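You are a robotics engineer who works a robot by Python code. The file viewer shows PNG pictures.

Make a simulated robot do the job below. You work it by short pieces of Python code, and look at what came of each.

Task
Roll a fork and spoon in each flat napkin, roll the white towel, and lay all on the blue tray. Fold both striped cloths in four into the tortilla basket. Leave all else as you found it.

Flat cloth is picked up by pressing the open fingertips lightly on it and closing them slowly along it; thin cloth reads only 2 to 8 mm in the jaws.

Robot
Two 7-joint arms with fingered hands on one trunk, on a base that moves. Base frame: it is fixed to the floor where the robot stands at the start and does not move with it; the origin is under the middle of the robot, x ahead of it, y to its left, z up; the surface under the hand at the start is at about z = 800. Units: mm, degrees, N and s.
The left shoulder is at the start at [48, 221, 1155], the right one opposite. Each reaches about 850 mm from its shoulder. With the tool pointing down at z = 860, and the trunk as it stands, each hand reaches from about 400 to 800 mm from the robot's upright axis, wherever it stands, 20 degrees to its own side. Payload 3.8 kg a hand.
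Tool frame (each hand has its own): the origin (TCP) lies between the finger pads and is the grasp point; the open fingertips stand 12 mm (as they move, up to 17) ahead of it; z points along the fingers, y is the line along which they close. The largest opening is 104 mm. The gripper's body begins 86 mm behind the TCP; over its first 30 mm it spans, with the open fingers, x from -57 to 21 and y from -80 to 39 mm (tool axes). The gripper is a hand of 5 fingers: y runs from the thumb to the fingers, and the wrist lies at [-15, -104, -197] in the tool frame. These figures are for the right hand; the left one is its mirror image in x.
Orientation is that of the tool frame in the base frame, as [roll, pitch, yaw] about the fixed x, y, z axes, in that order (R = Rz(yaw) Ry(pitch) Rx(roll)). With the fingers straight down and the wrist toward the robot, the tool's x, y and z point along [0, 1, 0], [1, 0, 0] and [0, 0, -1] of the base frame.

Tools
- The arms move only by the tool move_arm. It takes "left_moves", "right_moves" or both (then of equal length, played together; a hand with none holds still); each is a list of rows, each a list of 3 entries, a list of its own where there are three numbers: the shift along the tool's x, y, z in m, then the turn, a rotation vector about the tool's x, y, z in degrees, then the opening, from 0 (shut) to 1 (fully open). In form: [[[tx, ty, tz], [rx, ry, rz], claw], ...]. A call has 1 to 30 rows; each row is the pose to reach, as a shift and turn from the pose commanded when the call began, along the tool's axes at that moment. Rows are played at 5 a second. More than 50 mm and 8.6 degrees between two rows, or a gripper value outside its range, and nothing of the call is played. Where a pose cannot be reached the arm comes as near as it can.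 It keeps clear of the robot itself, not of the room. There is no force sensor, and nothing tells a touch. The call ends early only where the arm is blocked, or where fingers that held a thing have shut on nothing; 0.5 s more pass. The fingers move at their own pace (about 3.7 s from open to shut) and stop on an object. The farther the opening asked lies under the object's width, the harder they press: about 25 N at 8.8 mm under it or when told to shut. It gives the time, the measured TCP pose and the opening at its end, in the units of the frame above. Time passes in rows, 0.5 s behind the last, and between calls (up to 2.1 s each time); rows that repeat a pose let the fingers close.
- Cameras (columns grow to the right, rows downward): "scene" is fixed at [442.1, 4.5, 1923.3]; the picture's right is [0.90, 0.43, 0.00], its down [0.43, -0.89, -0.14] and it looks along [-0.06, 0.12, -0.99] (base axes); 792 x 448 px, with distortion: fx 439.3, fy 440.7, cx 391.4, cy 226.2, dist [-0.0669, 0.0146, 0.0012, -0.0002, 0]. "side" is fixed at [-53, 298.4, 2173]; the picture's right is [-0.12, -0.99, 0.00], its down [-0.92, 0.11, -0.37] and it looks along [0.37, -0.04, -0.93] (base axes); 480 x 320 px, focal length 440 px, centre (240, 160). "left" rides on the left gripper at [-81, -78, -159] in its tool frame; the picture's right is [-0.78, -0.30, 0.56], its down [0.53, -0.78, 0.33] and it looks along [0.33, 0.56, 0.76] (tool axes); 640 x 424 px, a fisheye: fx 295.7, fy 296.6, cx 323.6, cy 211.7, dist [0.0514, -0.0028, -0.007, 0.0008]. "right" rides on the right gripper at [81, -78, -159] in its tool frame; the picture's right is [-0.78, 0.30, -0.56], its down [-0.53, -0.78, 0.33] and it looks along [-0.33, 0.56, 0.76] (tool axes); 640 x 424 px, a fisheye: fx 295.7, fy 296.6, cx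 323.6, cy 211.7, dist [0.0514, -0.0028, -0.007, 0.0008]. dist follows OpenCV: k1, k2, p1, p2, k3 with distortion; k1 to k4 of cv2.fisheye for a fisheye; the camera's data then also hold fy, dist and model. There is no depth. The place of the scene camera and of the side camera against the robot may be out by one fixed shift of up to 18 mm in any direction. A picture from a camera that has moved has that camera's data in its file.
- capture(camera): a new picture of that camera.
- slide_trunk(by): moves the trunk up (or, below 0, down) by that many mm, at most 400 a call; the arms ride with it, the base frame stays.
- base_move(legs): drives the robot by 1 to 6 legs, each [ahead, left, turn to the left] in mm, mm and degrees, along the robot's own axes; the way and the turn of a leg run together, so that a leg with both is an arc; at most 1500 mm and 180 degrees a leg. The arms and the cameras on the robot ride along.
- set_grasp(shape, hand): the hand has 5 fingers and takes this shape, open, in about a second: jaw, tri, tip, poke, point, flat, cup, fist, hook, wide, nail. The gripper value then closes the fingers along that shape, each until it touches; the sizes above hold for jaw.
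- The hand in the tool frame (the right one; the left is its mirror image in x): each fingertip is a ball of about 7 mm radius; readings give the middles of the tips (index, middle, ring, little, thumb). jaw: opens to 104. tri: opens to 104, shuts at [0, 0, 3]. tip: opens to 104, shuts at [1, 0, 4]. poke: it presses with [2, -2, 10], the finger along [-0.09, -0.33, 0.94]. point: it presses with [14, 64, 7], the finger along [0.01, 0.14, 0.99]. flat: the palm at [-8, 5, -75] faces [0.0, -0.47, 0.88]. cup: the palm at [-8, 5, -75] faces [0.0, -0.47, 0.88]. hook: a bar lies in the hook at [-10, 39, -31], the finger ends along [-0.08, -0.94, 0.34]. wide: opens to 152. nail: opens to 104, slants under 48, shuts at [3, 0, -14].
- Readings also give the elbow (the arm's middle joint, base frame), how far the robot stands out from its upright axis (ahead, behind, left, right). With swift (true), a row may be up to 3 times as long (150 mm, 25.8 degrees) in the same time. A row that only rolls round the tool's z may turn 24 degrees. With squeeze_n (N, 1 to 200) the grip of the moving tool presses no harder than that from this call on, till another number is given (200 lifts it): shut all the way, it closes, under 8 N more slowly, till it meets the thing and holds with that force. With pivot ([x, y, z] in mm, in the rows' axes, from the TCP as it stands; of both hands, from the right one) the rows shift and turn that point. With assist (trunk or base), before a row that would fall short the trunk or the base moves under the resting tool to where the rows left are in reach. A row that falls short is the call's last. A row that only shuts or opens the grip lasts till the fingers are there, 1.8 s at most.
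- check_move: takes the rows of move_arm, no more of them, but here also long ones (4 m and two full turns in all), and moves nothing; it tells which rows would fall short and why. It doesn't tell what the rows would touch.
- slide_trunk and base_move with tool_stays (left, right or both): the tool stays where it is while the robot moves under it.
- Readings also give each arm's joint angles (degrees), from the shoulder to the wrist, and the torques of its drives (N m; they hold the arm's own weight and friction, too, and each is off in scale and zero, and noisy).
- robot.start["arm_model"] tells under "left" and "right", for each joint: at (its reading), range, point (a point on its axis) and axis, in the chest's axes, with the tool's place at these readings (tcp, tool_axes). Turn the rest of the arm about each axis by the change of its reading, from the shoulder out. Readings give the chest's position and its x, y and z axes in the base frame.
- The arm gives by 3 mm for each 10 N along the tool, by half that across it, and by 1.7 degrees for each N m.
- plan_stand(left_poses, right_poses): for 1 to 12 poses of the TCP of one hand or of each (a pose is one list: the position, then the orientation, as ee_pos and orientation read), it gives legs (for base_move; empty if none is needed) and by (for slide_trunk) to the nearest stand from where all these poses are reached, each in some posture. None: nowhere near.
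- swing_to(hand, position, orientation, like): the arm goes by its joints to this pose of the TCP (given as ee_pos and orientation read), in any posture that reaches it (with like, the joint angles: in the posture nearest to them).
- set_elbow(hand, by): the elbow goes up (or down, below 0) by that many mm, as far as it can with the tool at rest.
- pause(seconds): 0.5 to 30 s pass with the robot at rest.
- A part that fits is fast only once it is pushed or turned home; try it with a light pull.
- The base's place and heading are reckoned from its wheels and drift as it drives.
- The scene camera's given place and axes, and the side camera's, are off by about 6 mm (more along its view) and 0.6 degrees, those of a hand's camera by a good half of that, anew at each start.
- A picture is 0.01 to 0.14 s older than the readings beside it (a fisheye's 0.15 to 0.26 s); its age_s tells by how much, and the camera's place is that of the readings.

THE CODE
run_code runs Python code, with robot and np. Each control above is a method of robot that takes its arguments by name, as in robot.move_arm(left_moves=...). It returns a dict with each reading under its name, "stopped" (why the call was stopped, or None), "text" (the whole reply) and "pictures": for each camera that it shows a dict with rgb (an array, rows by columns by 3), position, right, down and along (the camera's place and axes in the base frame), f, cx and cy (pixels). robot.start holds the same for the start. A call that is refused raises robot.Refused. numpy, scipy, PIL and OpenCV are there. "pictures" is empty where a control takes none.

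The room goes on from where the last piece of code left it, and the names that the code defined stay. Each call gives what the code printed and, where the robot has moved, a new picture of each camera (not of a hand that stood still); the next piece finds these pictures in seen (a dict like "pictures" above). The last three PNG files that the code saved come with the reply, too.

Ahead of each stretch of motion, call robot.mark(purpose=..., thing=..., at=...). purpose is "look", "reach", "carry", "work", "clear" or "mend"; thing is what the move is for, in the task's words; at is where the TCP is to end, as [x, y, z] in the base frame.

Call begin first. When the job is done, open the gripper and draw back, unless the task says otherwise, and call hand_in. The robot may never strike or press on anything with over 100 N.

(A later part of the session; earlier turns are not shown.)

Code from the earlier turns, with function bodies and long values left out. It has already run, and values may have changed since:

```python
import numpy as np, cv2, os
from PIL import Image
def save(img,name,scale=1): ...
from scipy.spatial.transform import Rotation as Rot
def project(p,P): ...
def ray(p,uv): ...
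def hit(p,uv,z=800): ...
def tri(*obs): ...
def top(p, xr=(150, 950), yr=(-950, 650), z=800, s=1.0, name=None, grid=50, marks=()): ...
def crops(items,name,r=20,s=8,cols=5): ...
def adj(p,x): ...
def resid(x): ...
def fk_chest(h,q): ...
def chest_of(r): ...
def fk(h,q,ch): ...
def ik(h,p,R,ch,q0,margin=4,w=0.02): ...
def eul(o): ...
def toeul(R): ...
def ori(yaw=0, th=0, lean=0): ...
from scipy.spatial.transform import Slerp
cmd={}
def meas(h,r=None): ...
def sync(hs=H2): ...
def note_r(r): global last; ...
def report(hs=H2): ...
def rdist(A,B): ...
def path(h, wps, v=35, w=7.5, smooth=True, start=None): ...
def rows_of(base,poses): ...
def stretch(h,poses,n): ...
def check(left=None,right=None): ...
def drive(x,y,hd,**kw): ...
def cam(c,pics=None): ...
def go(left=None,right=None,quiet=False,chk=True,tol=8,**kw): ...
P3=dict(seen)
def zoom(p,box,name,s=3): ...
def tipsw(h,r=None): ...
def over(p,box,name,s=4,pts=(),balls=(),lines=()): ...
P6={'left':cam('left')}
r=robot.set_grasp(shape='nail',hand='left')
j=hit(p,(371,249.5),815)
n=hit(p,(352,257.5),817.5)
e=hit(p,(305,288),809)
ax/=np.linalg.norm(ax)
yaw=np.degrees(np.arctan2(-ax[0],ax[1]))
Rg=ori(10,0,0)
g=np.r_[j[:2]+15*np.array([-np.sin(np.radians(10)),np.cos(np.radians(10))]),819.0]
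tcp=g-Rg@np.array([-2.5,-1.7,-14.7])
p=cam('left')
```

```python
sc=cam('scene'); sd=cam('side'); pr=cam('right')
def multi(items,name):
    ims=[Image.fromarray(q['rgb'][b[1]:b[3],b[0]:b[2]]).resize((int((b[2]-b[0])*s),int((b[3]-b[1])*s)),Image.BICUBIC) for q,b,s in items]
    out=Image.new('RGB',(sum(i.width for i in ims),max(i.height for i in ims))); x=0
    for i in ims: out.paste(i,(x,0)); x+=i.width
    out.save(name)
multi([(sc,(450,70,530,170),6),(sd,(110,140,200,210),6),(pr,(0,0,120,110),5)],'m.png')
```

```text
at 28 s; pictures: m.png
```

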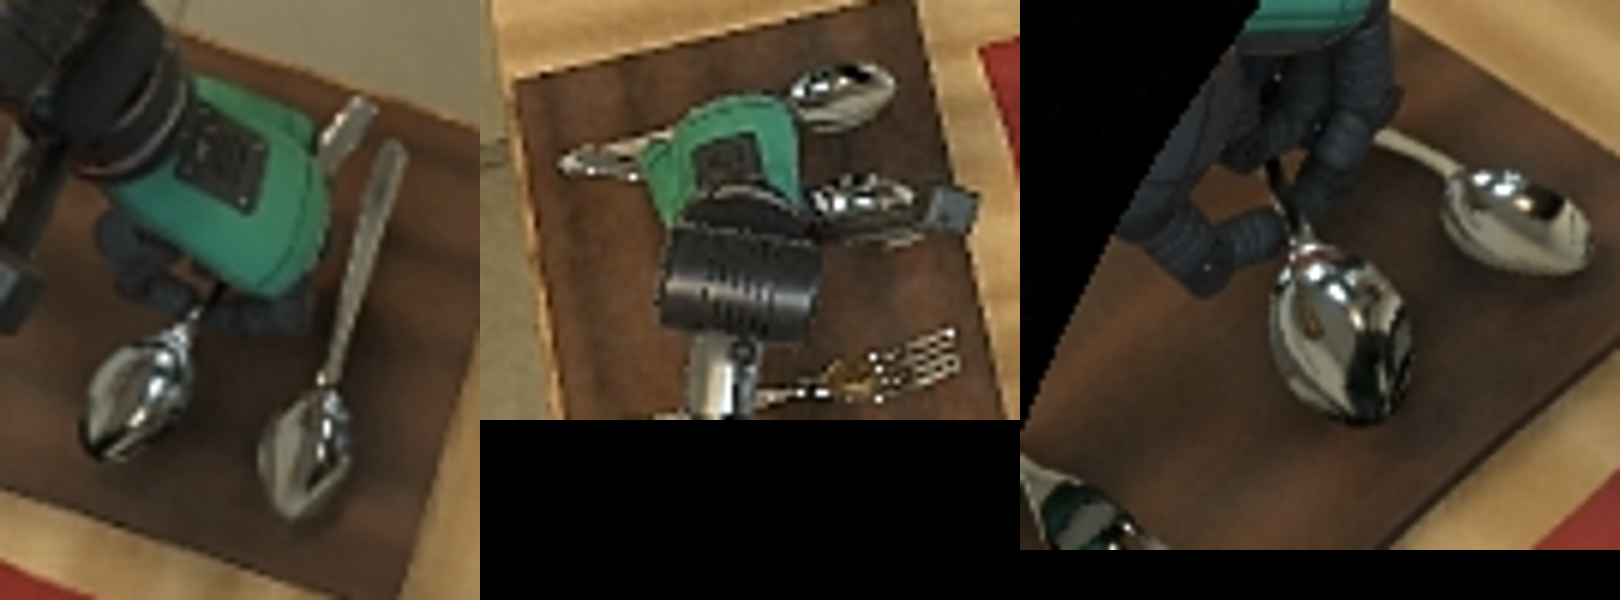

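```python
def mpx(x,y,x0,y0,s,off=0): return (x0+(x-off)/s-.5,y0+y/s-.5)
print('tip',tri((p,(445,245)),(sc,mpx(92,460,450,70,6)),(pr,mpx(1355,425,0,0,5,1020))))
print('junc',tri((p,(338,249.5)),(sc,mpx(180,332,450,70,6)),(pr,mpx(1305,243,0,0,5,1020))))
print('end',tri((sc,mpx(368,98,450,70,6)),(sd,mpx(558,163,110,140,6,480))))
print('s1 tip',tri((p,(386,142)),(sc,mpx(292,522,450,70,6)),(pr,mpx(1592,262,0,0,5,1020))))
print('s1 junc',tri((p,(321,187)),(sc,mpx(326,385,450,70,6)),(pr,mpx(1452,172,0,0,5,1020))))
print(tipsw('left'))
```

```text
tip (array([449.5, 400.6, 823.2]), array([2.1, 3. , 2.3]))
junc (array([464.3, 457.5, 844.3]), array([3.4, 2.8, 4.6]))
end (array([496. , 593.5, 851.5]), array([3., 3.]))
s1 tip (array([544.5, 414.7, 812.8]), array([3. , 1.8, 4.6]))
s1 junc (array([532.6, 476.4, 817.1]), array([3.8, 1.7, 4.7]))
[[465.078403   472.75931304 841.9029843 ]
 [455.08981176 483.91071108 886.6205912 ]
 [450.40558494 499.10095987 892.46904062]
 [446.75619855 510.82422441 897.00633579]
 [452.24441562 472.87850962 844.76734459]]
at 28 s; pictures: none, as the robot has not moved
```

```python
def frame(o,yaw):
    a=np.radians(yaw); U=np.array([np.cos(a),np.sin(a),0]); V=np.array([-np.sin(a),np.cos(a),0]); O=np.array([o[0],o[1],0.])
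    return lambda u,v,z: O+u*U+v*V+np.array([0,0,z])
RED=frame((283,190),6)
p0,R0=cmd['left'][0],cmd['left'][1]
piv=np.array([-2.7,-1.5,-14.4])
sy=-13.0
Rz=lambda a:Rot.from_euler('z',a,degrees=True).as_matrix()
Rx=lambda a:Rot.from_euler('x',a,degrees=True).as_matrix()
Rp=Rz(6)@Rx(-11)@Rz(-sy)@R0
def at(g,R): return np.array(g)-R@piv
gp=RED(90,-20,0)
robot.mark(purpose='carry',thing='spoon',at=at(RED(90,-20,816),Rp).round().tolist())
Rm=Slerp([0,1],Rot.from_matrix([R0,Rp]))(0.5).as_matrix()
go(path('left',[(at((440,420,852),Rm),Rm,0,4),(at(RED(92,5,845),Rp),Rp,0,10),(at(RED(90,-20,828),Rp),Rp,0,3)],v=25))
p=cam('left'); over(p,(200,130,500,380),'z.png',4,balls=tipsw('left')[[0,4]])
top(cam('scene'),xr=(220,700),yr=(-50,450),z=815,s=2,name='t.png')
```

```text
left t 31.7 pos [374.9 179.3 812.6] err [ 0.  -0.5 -0.7] rot err [0.1 0.1 0. ] gap 0.0 
   q [17.7, 11.8, -51.7, 104.3, -10.7, -86.9, 78.1] elb [50.0, 416.8, 962.2] 
   tq [9.1, -2.37, 2.65, 6.43, -0.58, 0.35, -0.05] 
   tips [[-5.1, 4.4, -14.3], [9.4, -3.1, -54.8], [24.5, -5.6, -61.9], [37.5, -7.0, -67.8], [-1.5, -7.8, -15.8]]
at 32 s; pictures: scene, left, side, z.png, t.png
```

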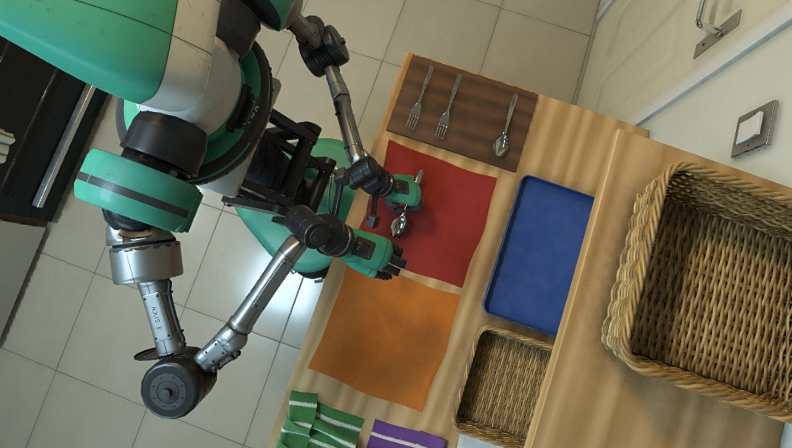

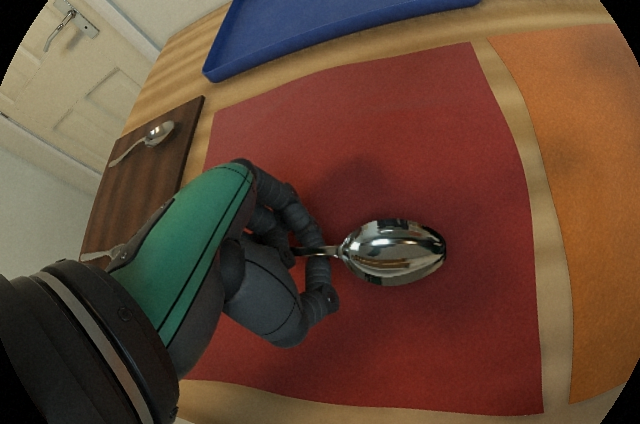

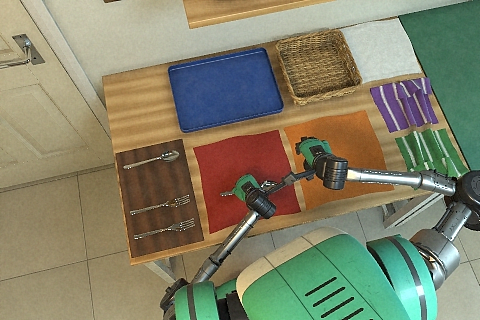

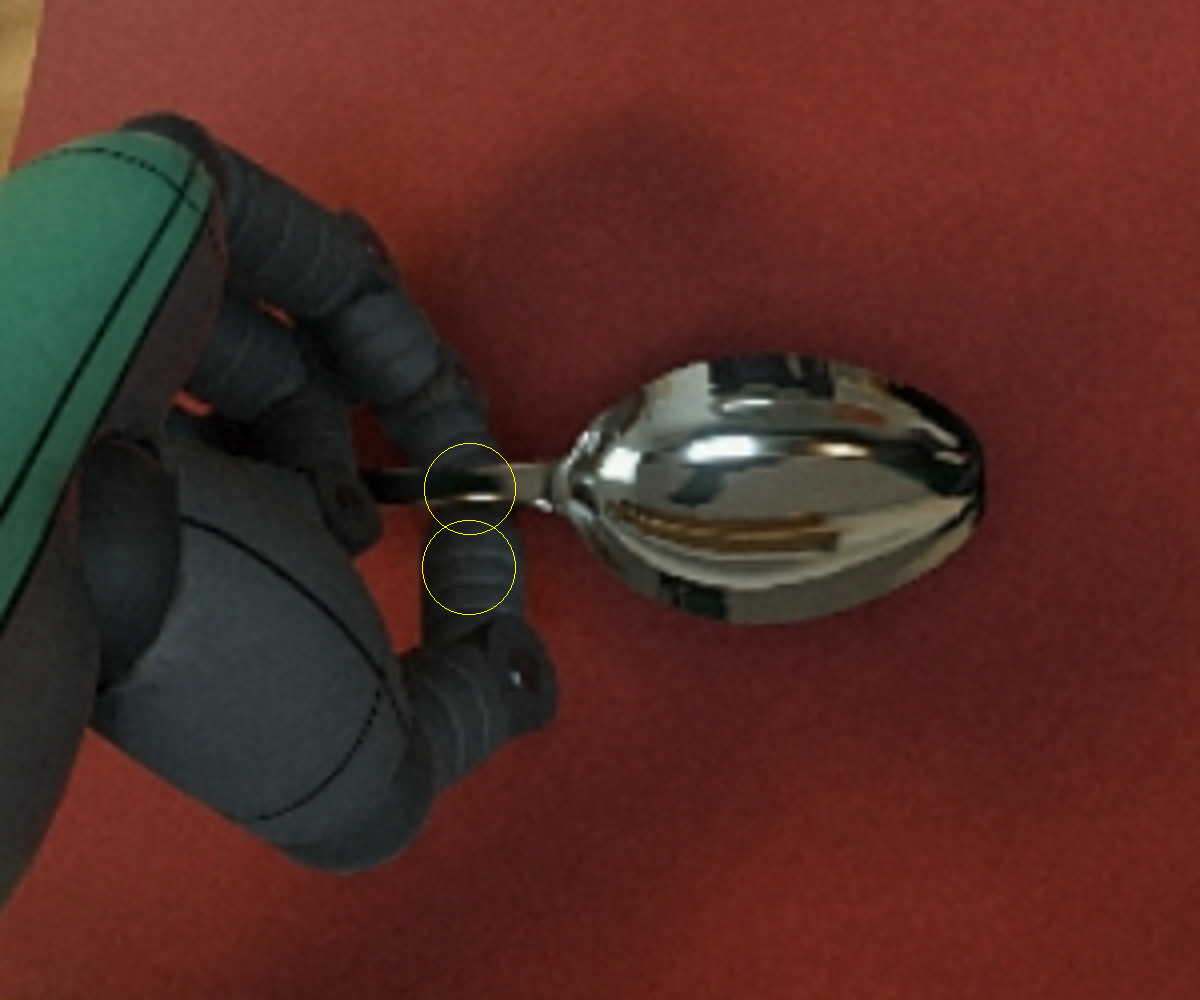

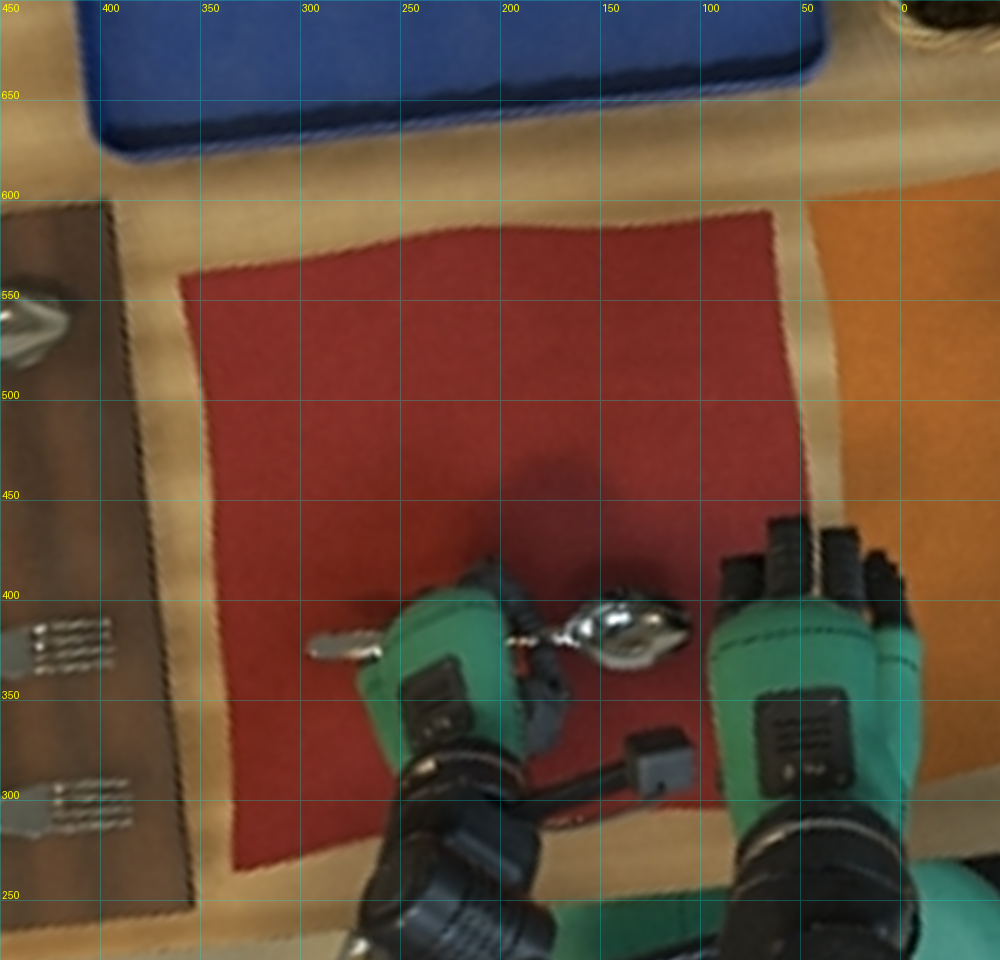

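```python
Rp2=Rz(2.5)@Rp
robot.mark(purpose='carry',thing='spoon',at=at(RED(89,-20,813),Rp2).round().tolist())
go(path('left',[(at(RED(89,-20,813),Rp2),Rp2,0,3),(None,None,20,5)]))
robot.mark(purpose='reach',thing='fork',at=[369,470,803])
Rf=ori(5,0,0)
go(path('left',[(at(RED(89,-18,850),Rp2),Rp2,20,2),(at((367,440,862),Rf),Rf,20),(at((368,468,845),Rf),Rf,20,2)],v=35))
p=cam('left'); P7={'left':p}; over(p,(200,130,560,380),'z.png',4,balls=tipsw('left')[[0,4]])
top(cam('scene'),xr=(220,700),yr=(-50,450),z=810,s=2,name='t.png')
```

```text
left t 34.1 pos [373.9 179.8 798. ] err [ 0.   0.1 -0.3] rot err [ 0.1  0.2 -0. ] gap 21.7 
   q [16.7, 10.8, -51.8, 101.9, -12.7, -86.0, 80.6] elb [46.1, 411.9, 960.1] 
   tq [9.21, -2.53, 2.29, 6.18, -0.69, 0.23, -0.04] 
   tips [[-2.5, 18.6, -13.7], [8.9, -3.9, -46.6], [24.5, -7.5, -54.8], [36.4, -7.3, -61.9], [-2.0, -17.0, -15.2]]
left t 37.0 pos [368.7 471.6 829.9] err [-0.6  0.8 -0.7] rot err [-0.   0.1 -0.1] gap 19.8 
   q [6.3, 59.9, -28.3, 115.5, 27.4, -54.6, 44.2] elb [-29.0, 619.0, 1083.0] 
   tq [8.06, 8.08, 6.62, 3.66, -0.54, 0.56, 0.04] 
   tips [[-3.1, 17.5, -13.5], [9.4, -3.6, -47.7], [24.5, -7.5, -54.8], [36.4, -7.3, -61.9], [-3.0, -18.1, -15.2]]
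at 37 s; pictures: scene, left, side, z.png, t.png
```

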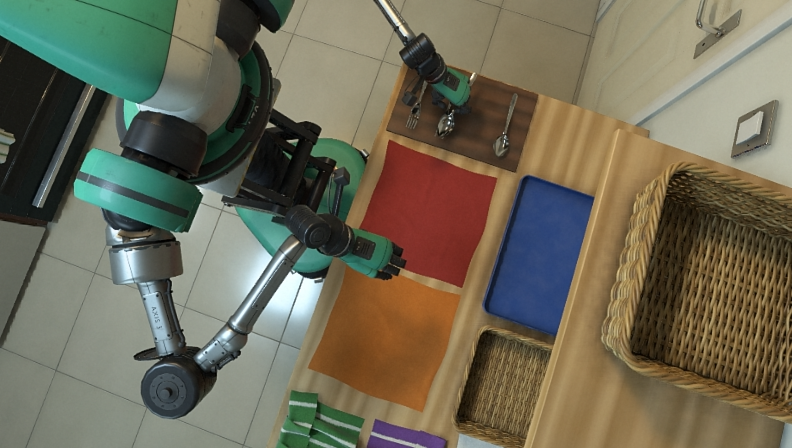

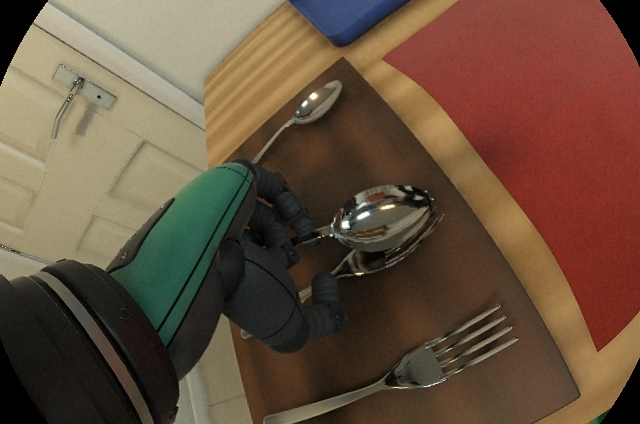

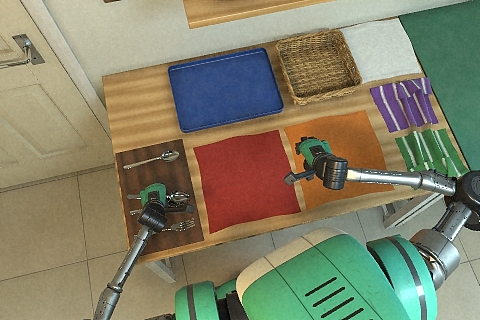

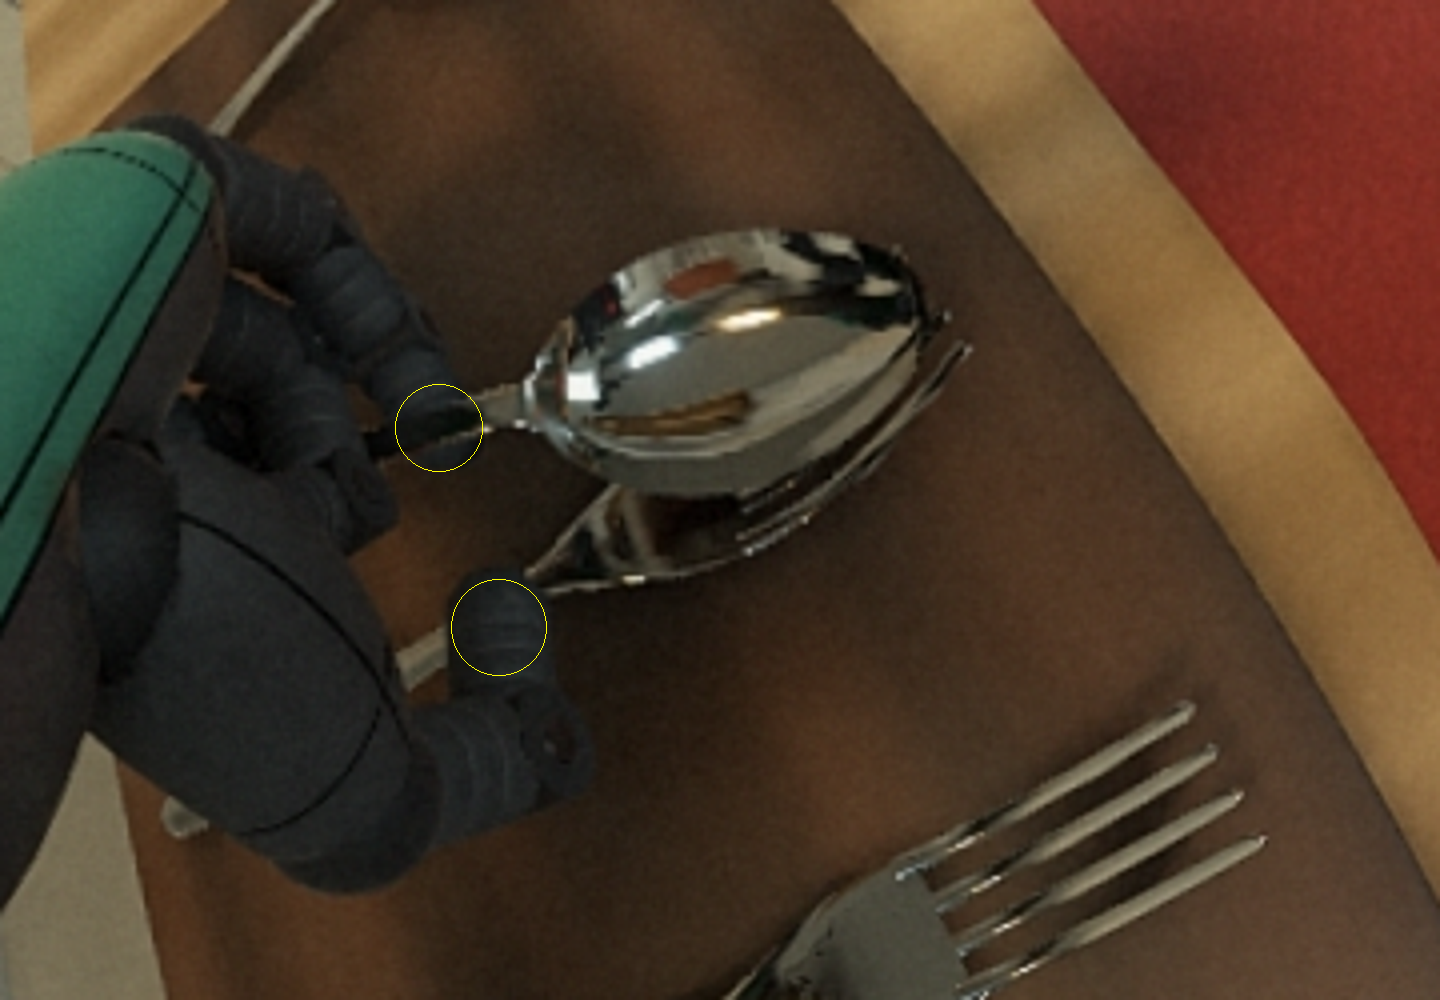

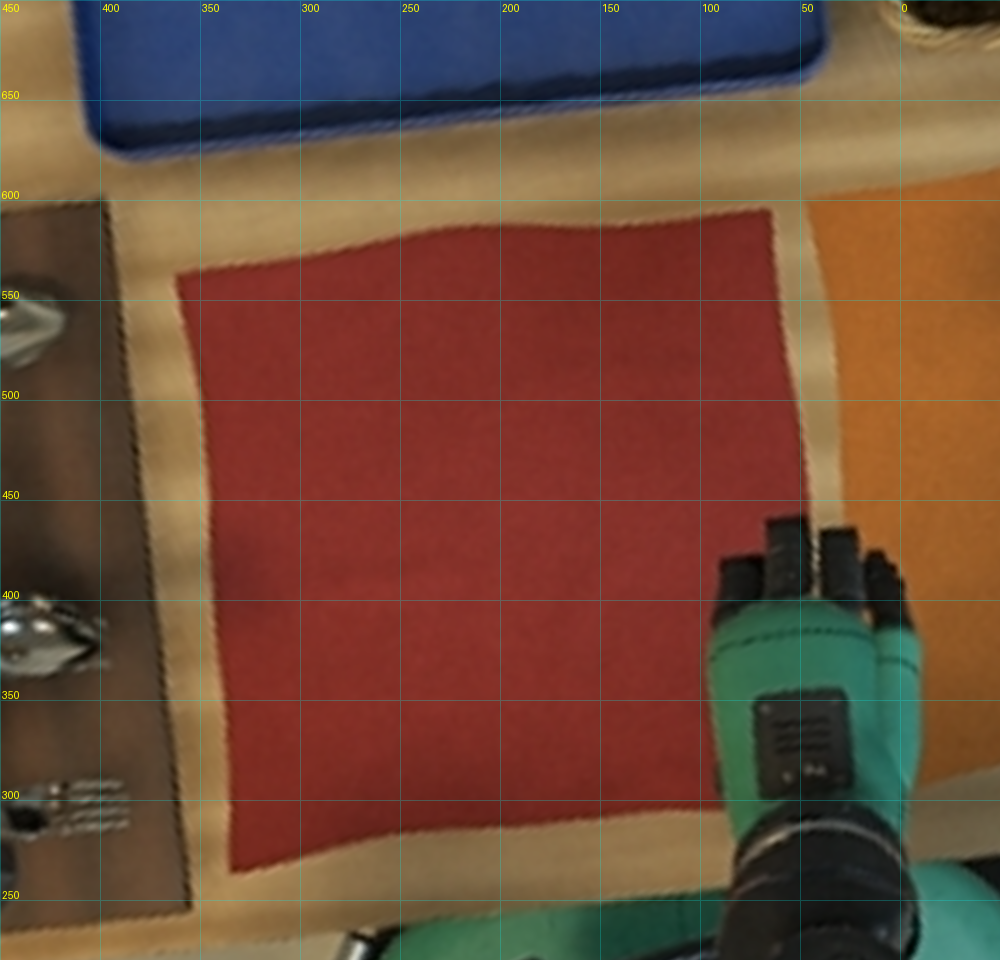

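```python
robot.mark(purpose='mend',thing='spoon',at=at(RED(92,-20,813),Rp2).round().tolist())
Rq=ori(20,10,10)
go(path('left',[(at((370,465,855),Rf),ori(8,0,6),0,4),(at(RED(92,5,845),Rq),ori(20,0,10),0,10),(at(RED(92,-20,825),Rq),ori(20,0,10),0,3)],v=25))
p=cam('left'); over(p,(200,130,560,380),'z.png',4,balls=tipsw('left')[[0,4]])
top(cam('scene'),xr=(220,700),yr=(-50,450),z=820,s=2,name='t.png')
```

```text
left t 41.4 pos [380.4 181.9 810.5] err [ 0.1  0.6 -0.3] rot err [ 0.3 -0.1 -0.1] gap 0.0 
   q [16.2, 14.3, -51.6, 105.6, -11.9, -79.6, 71.1] elb [41.1, 428.8, 962.0] 
   tq [8.76, -2.44, 2.51, 6.03, -0.74, 0.42, 0.03] 
   tips [[-3.8, 5.0, -14.3], [7.6, -3.2, -55.5], [25.3, -6.3, -61.3], [36.2, -5.8, -67.1], [-1.6, -5.1, -16.1]]
at 41 s; pictures: scene, left, side, z.png, t.png
```

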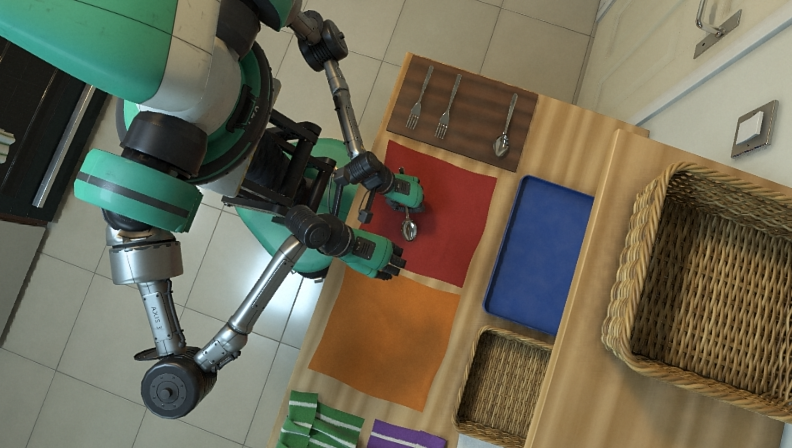

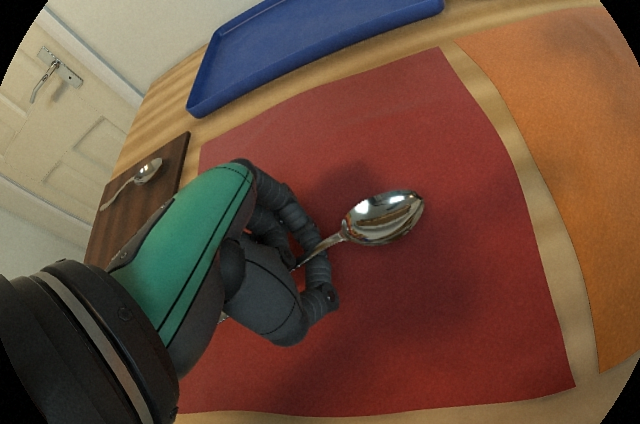

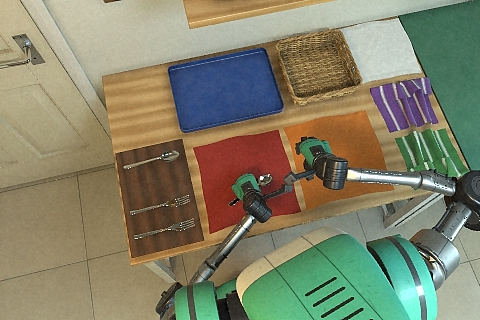

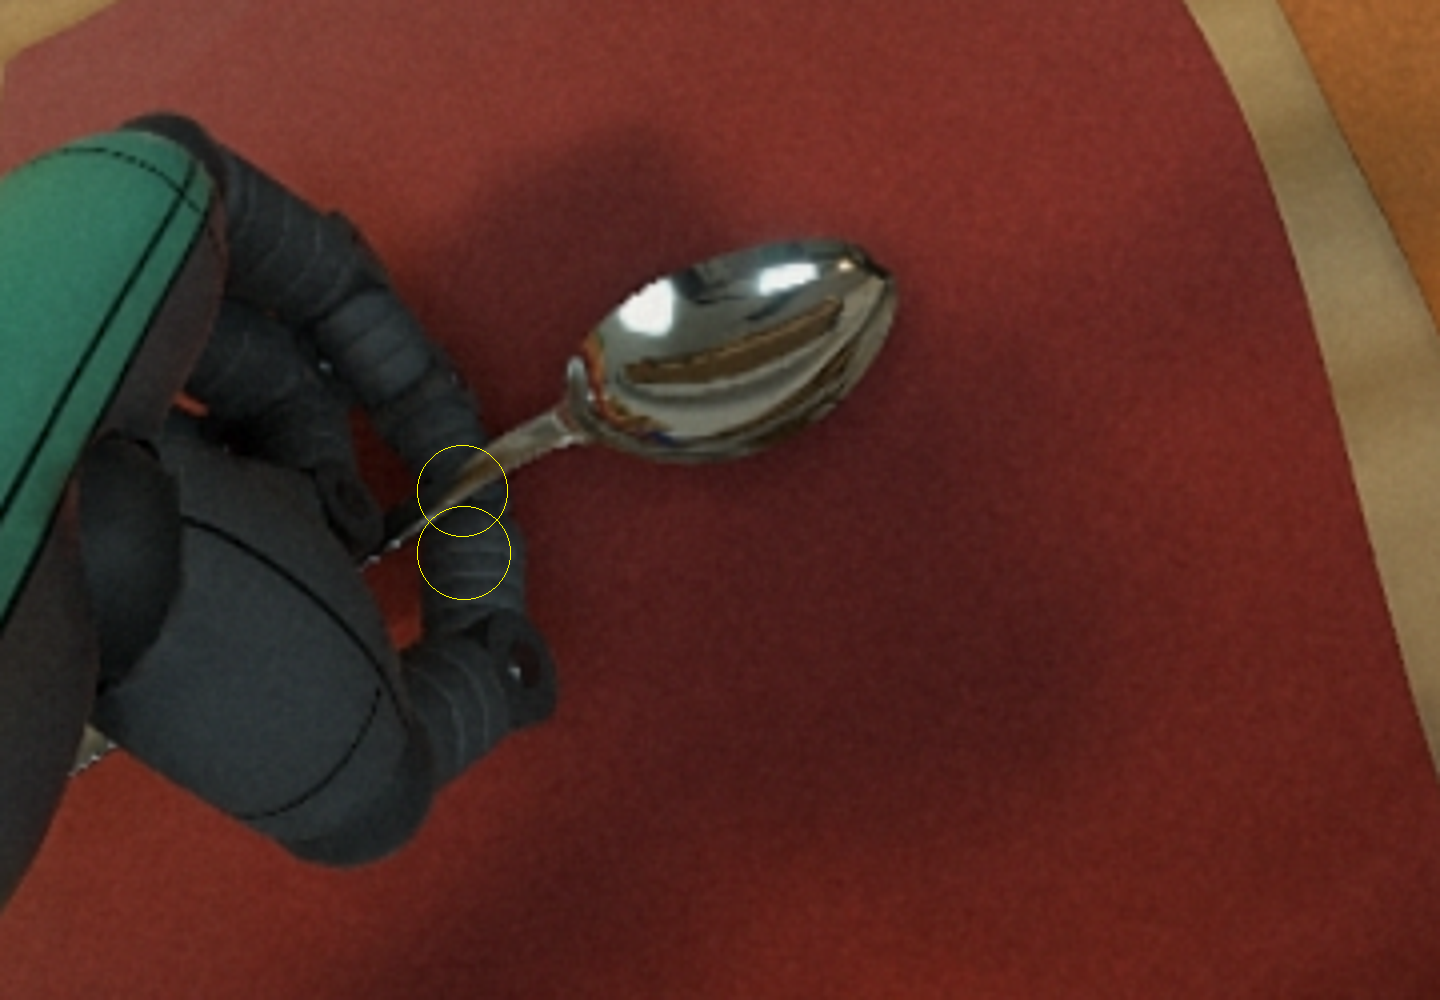

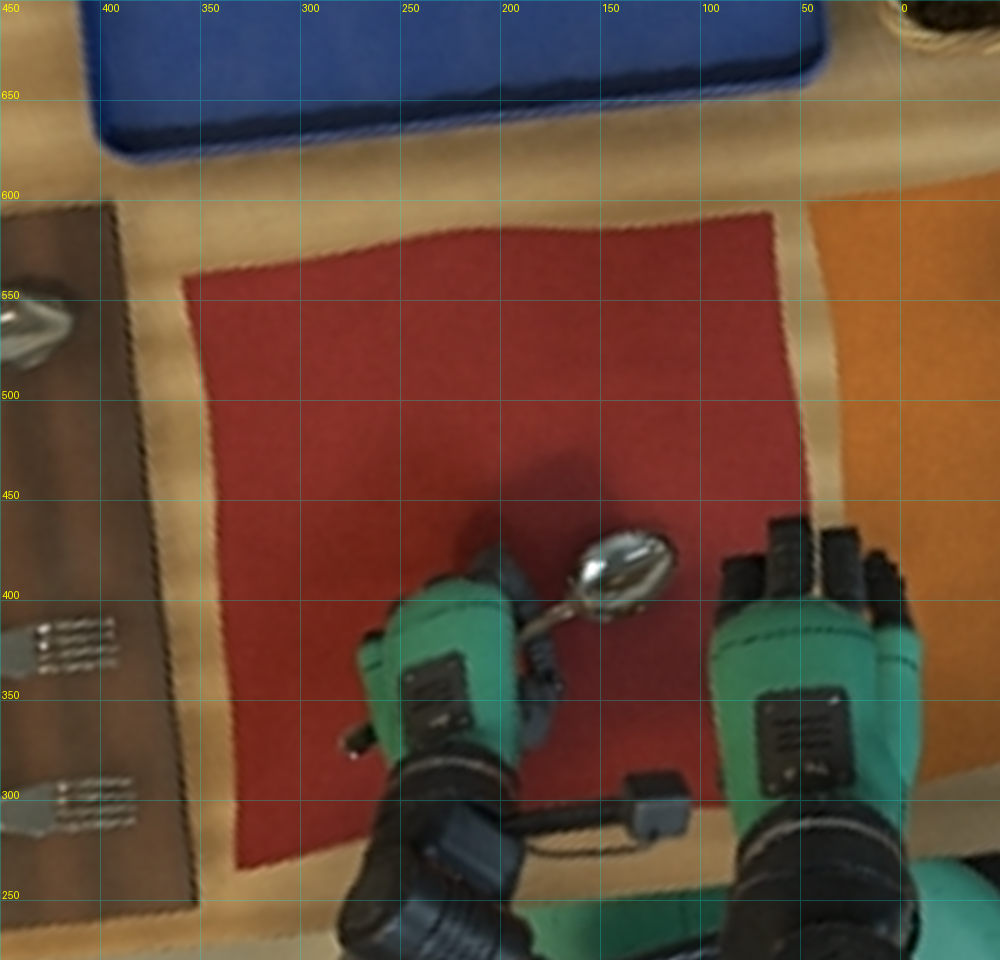

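```python
R1=ori(-4,0,10)
go(path('left',[(at(RED(92,-18,829),R1),R1,0,5)]))
p=cam('left'); over(p,(200,130,560,380),'z.png',3,balls=tipsw('left')[[0,4]])
top(cam('scene'),xr=(220,600),yr=(-50,450),z=820,s=2,name='t.png')
```

```text
left t 42.8 pos [378.1 182.6 813.5] err [ 0.2  0.8 -0.8] rot err [ 0.2  0.2 -0. ] gap 0.0 
   q [20.6, 23.7, -52.4, 108.0, 7.5, -67.1, 51.3] elb [53.1, 477.0, 981.0] 
   tq [10.13, -0.51, 4.06, 5.98, -0.38, 0.64, -0.06] 
   tips [[-3.8, 5.0, -14.3], [7.6, -3.2, -55.5], [25.3, -6.3, -61.3], [36.2, -5.8, -67.1], [-1.6, -5.1, -16.1]]
at 43 s; pictures: scene, left, side, z.png, t.png
```

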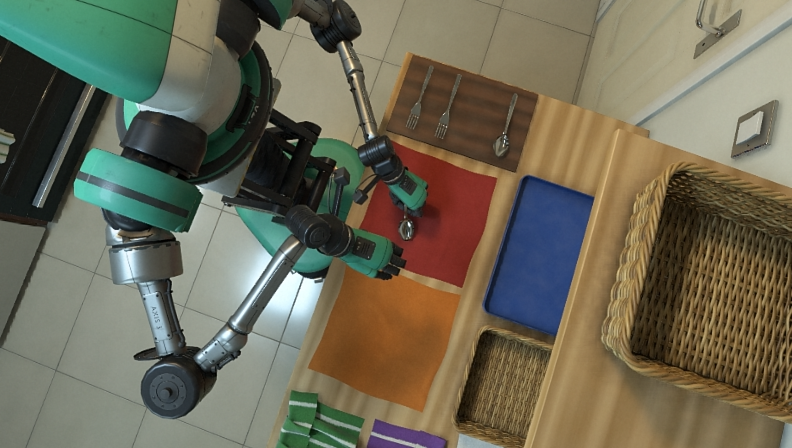

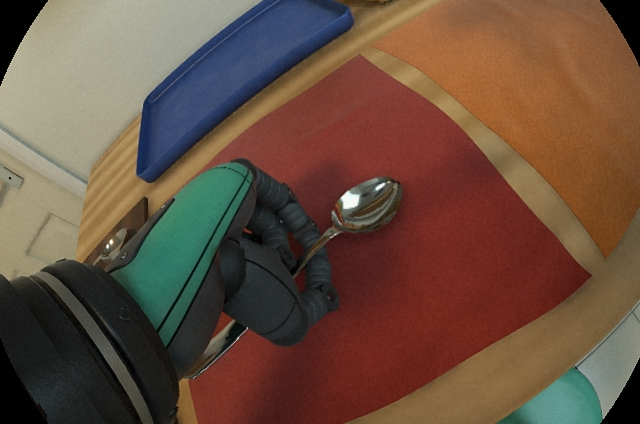

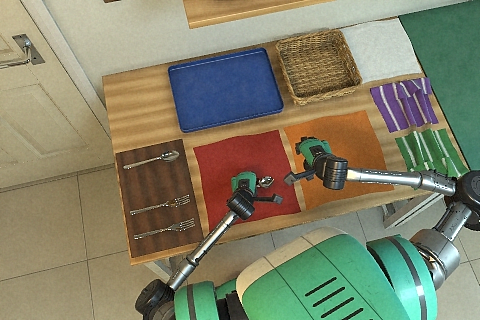

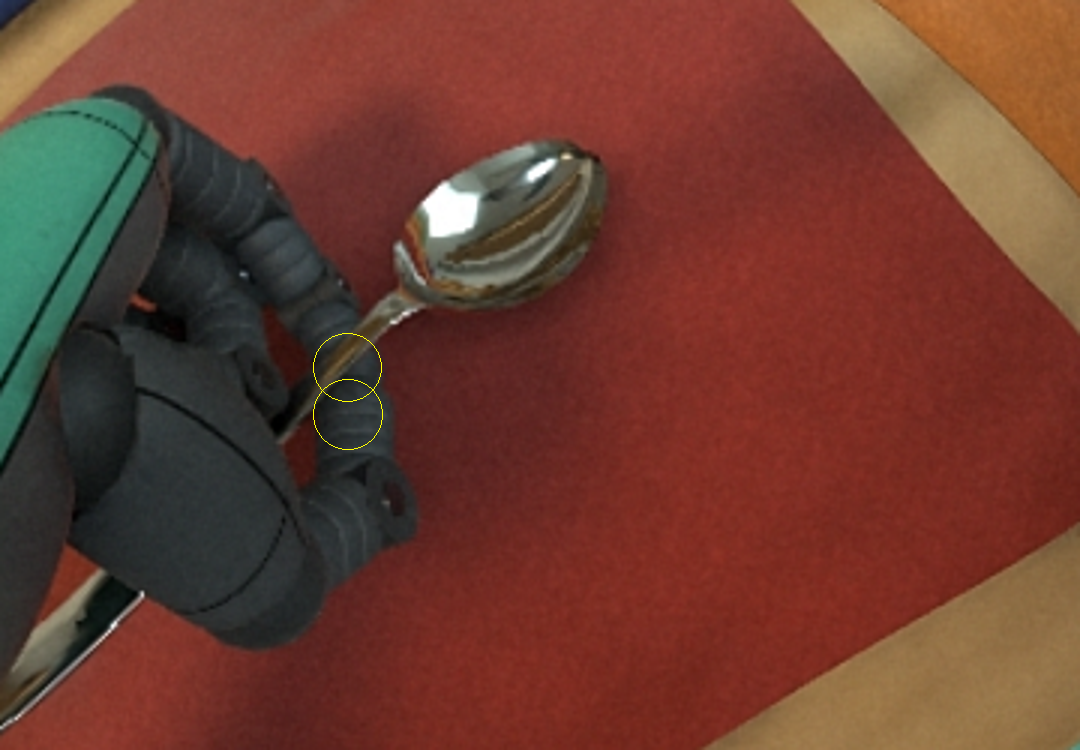

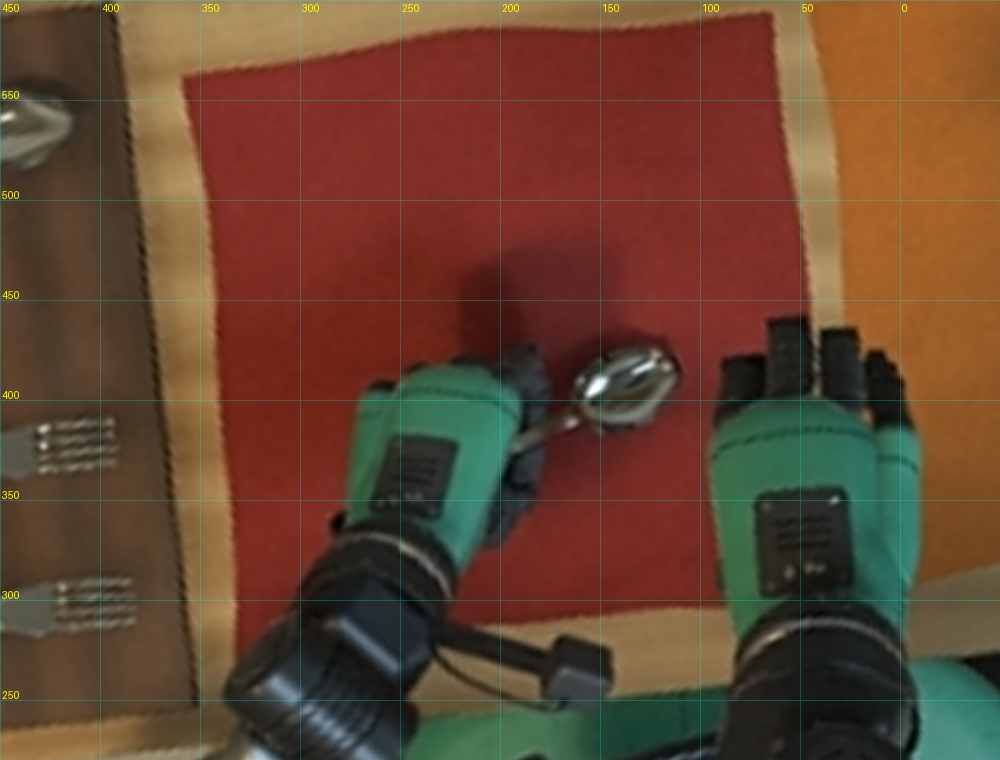

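```python
R2=ori(4,7,8)
def idx_at(g,R,gap,zt=-14.3): return np.array(g)-R@np.array([-3.5,gap/2+6,zt])
robot.mark(purpose='mend',thing='spoon',at=idx_at(RED(117,-13,818),R2,46).round().tolist())
go(path('left',[(idx_at(RED(117,-13,816),R2,0),R2,0,3),(idx_at(RED(117,-13,818),R2,46),R2,46,8)],smooth=False))
print(tipsw('left').round(1))
p=cam('left'); over(p,(200,130,560,380),'z.png',3,balls=tipsw('left')[[0,4]])
top(cam('scene'),xr=(220,600),yr=(-50,450),z=815,s=2,name='t.png')
```

```text
left t 45.3 pos [373.7 189.5 799.3] err [ 0.   0.6 -0.6] rot err [ 0.2 -0.2  0. ] gap 45.6 
   q [14.1, 22.5, -53.7, 108.8, -11.1, -65.5, 61.9] elb [24.0, 468.0, 969.1] 
   tq [8.15, -0.37, 3.1, 6.1, -0.65, 0.37, -0.02] 
   tips [[-0.4, 30.0, -13.7], [9.4, -3.9, -46.7], [24.9, -7.3, -55.6], [36.0, -8.4, -62.2], [-0.7, -30.9, -15.5]]
[[401.6 192.9 816.6]
 [363.1 204.5 843.4]
 [357.7 220.7 849.6]
 [355.2 232.5 854.5]
 [341.1 188.7 810.7]]
at 45 s; pictures: scene, left, side, z.png, t.png
```

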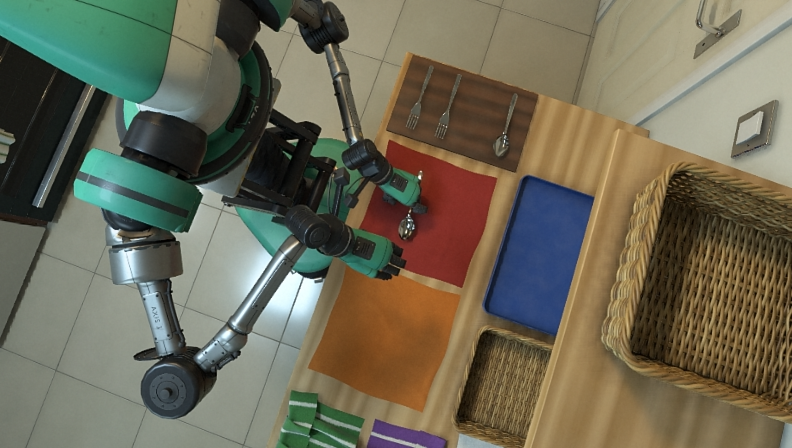

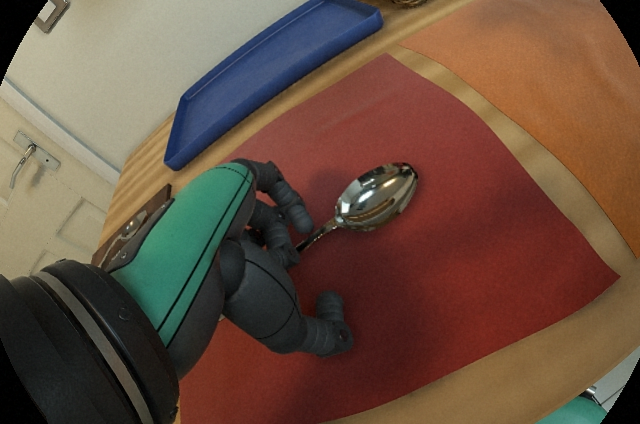

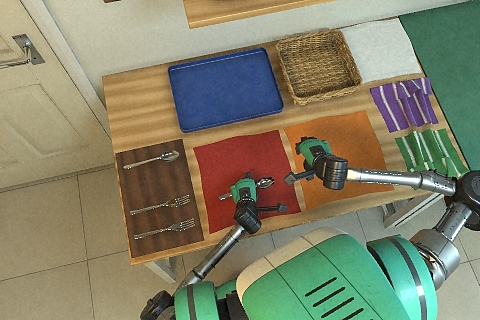

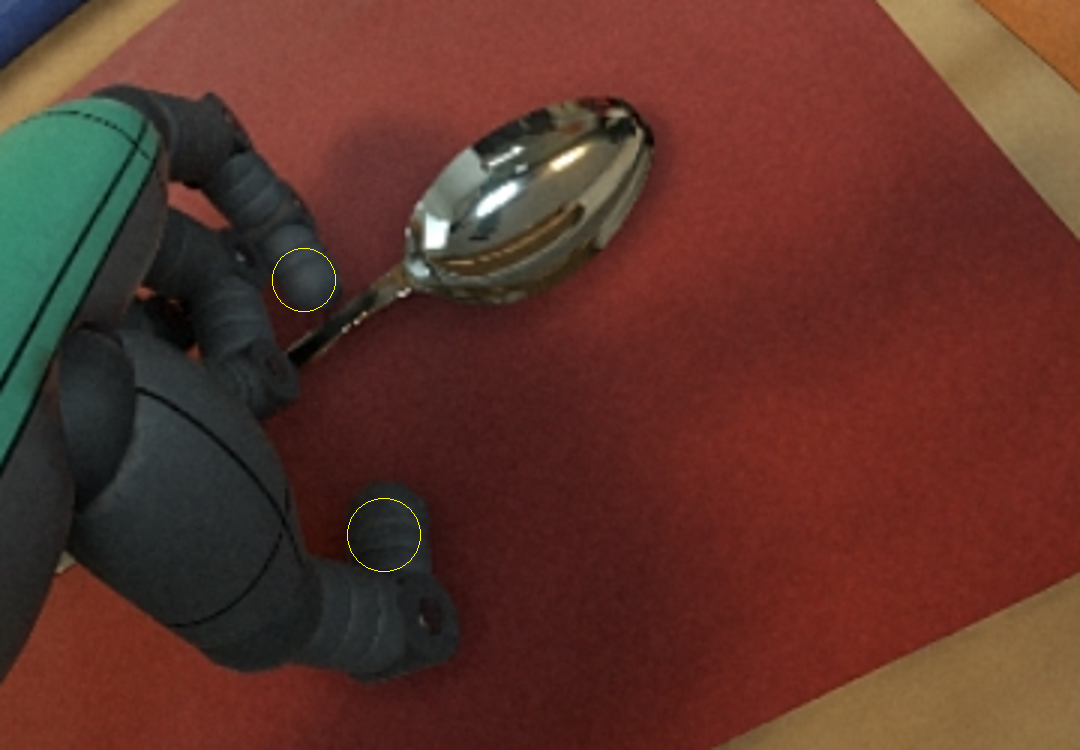

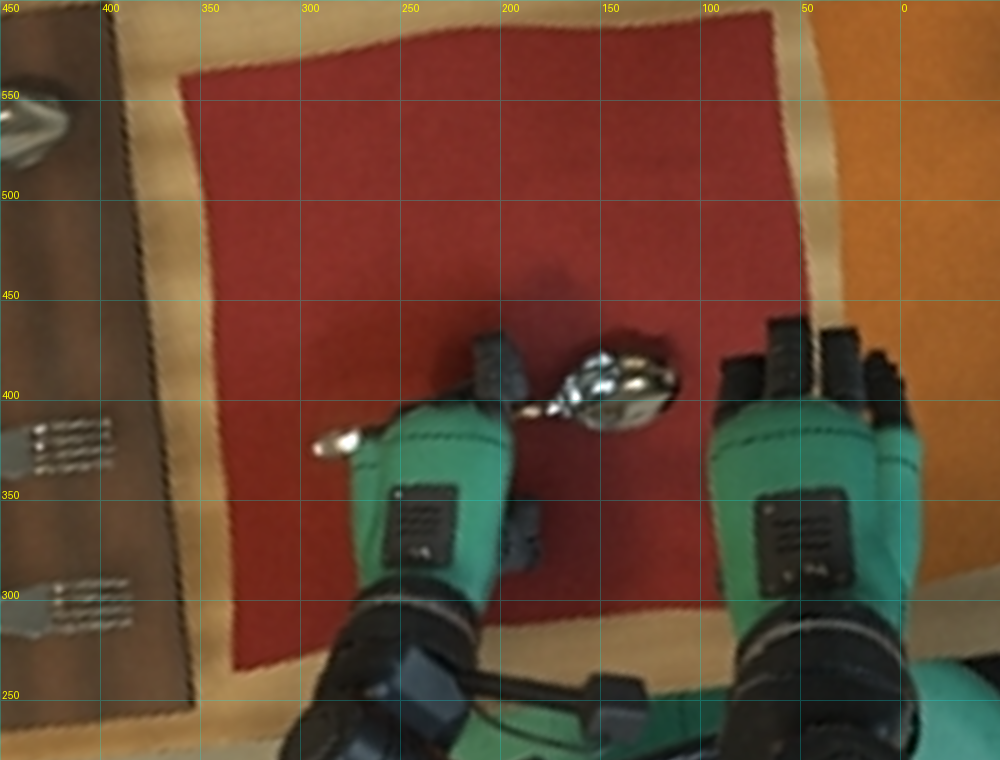

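```python
print('fork2 tips',hit(P3['left'],(515,307.5),821),hit(P3['left'],(533.7,345),821))
Rf=ori(20,0,4)
robot.mark(purpose='reach',thing='fork',at=at((365,497,814),Rf).round().tolist())
c=cmd['left'][0]
go(path('left',[(c+[6,0,14],None,46,1),(c+[6,15,48],None,40,2),(at((366,475,866),Rf),Rf,24),(at((365,497,835),Rf),Rf,22,2)],v=35))
p=cam('left'); P8={'left':p}; over(p,(200,130,560,380),'z.png',4,balls=tipsw('left')[[0,4]],lines=[[(365,497,815),(377,392.5,821)]])
top(cam('scene'),xr=(220,600),yr=(-50,650),z=812,s=2,name='t.png')
```

```text
fork2 tips [386.80196876 392.99765488 821.        ] [367.18282952 390.70587275 821.        ]
left t 48.5 pos [365.5 499.7 820.7] err [-0.3  0.6  0.3] rot err [-0.   0.  -0.2] gap 21.7 
   q [1.7, 59.6, -24.3, 114.3, 22.6, -56.2, 59.0] elb [-40.0, 617.8, 1079.9] 
   tq [7.61, 7.92, 6.35, 4.02, -0.57, 0.25, 0.01] 
   tips [[-2.6, 18.1, -14.0], [9.4, -3.9, -46.7], [24.7, -6.9, -55.0], [36.0, -8.4, -62.2], [-1.4, -18.7, -14.9]]
at 49 s; pictures: scene, left, side, z.png, t.png
```

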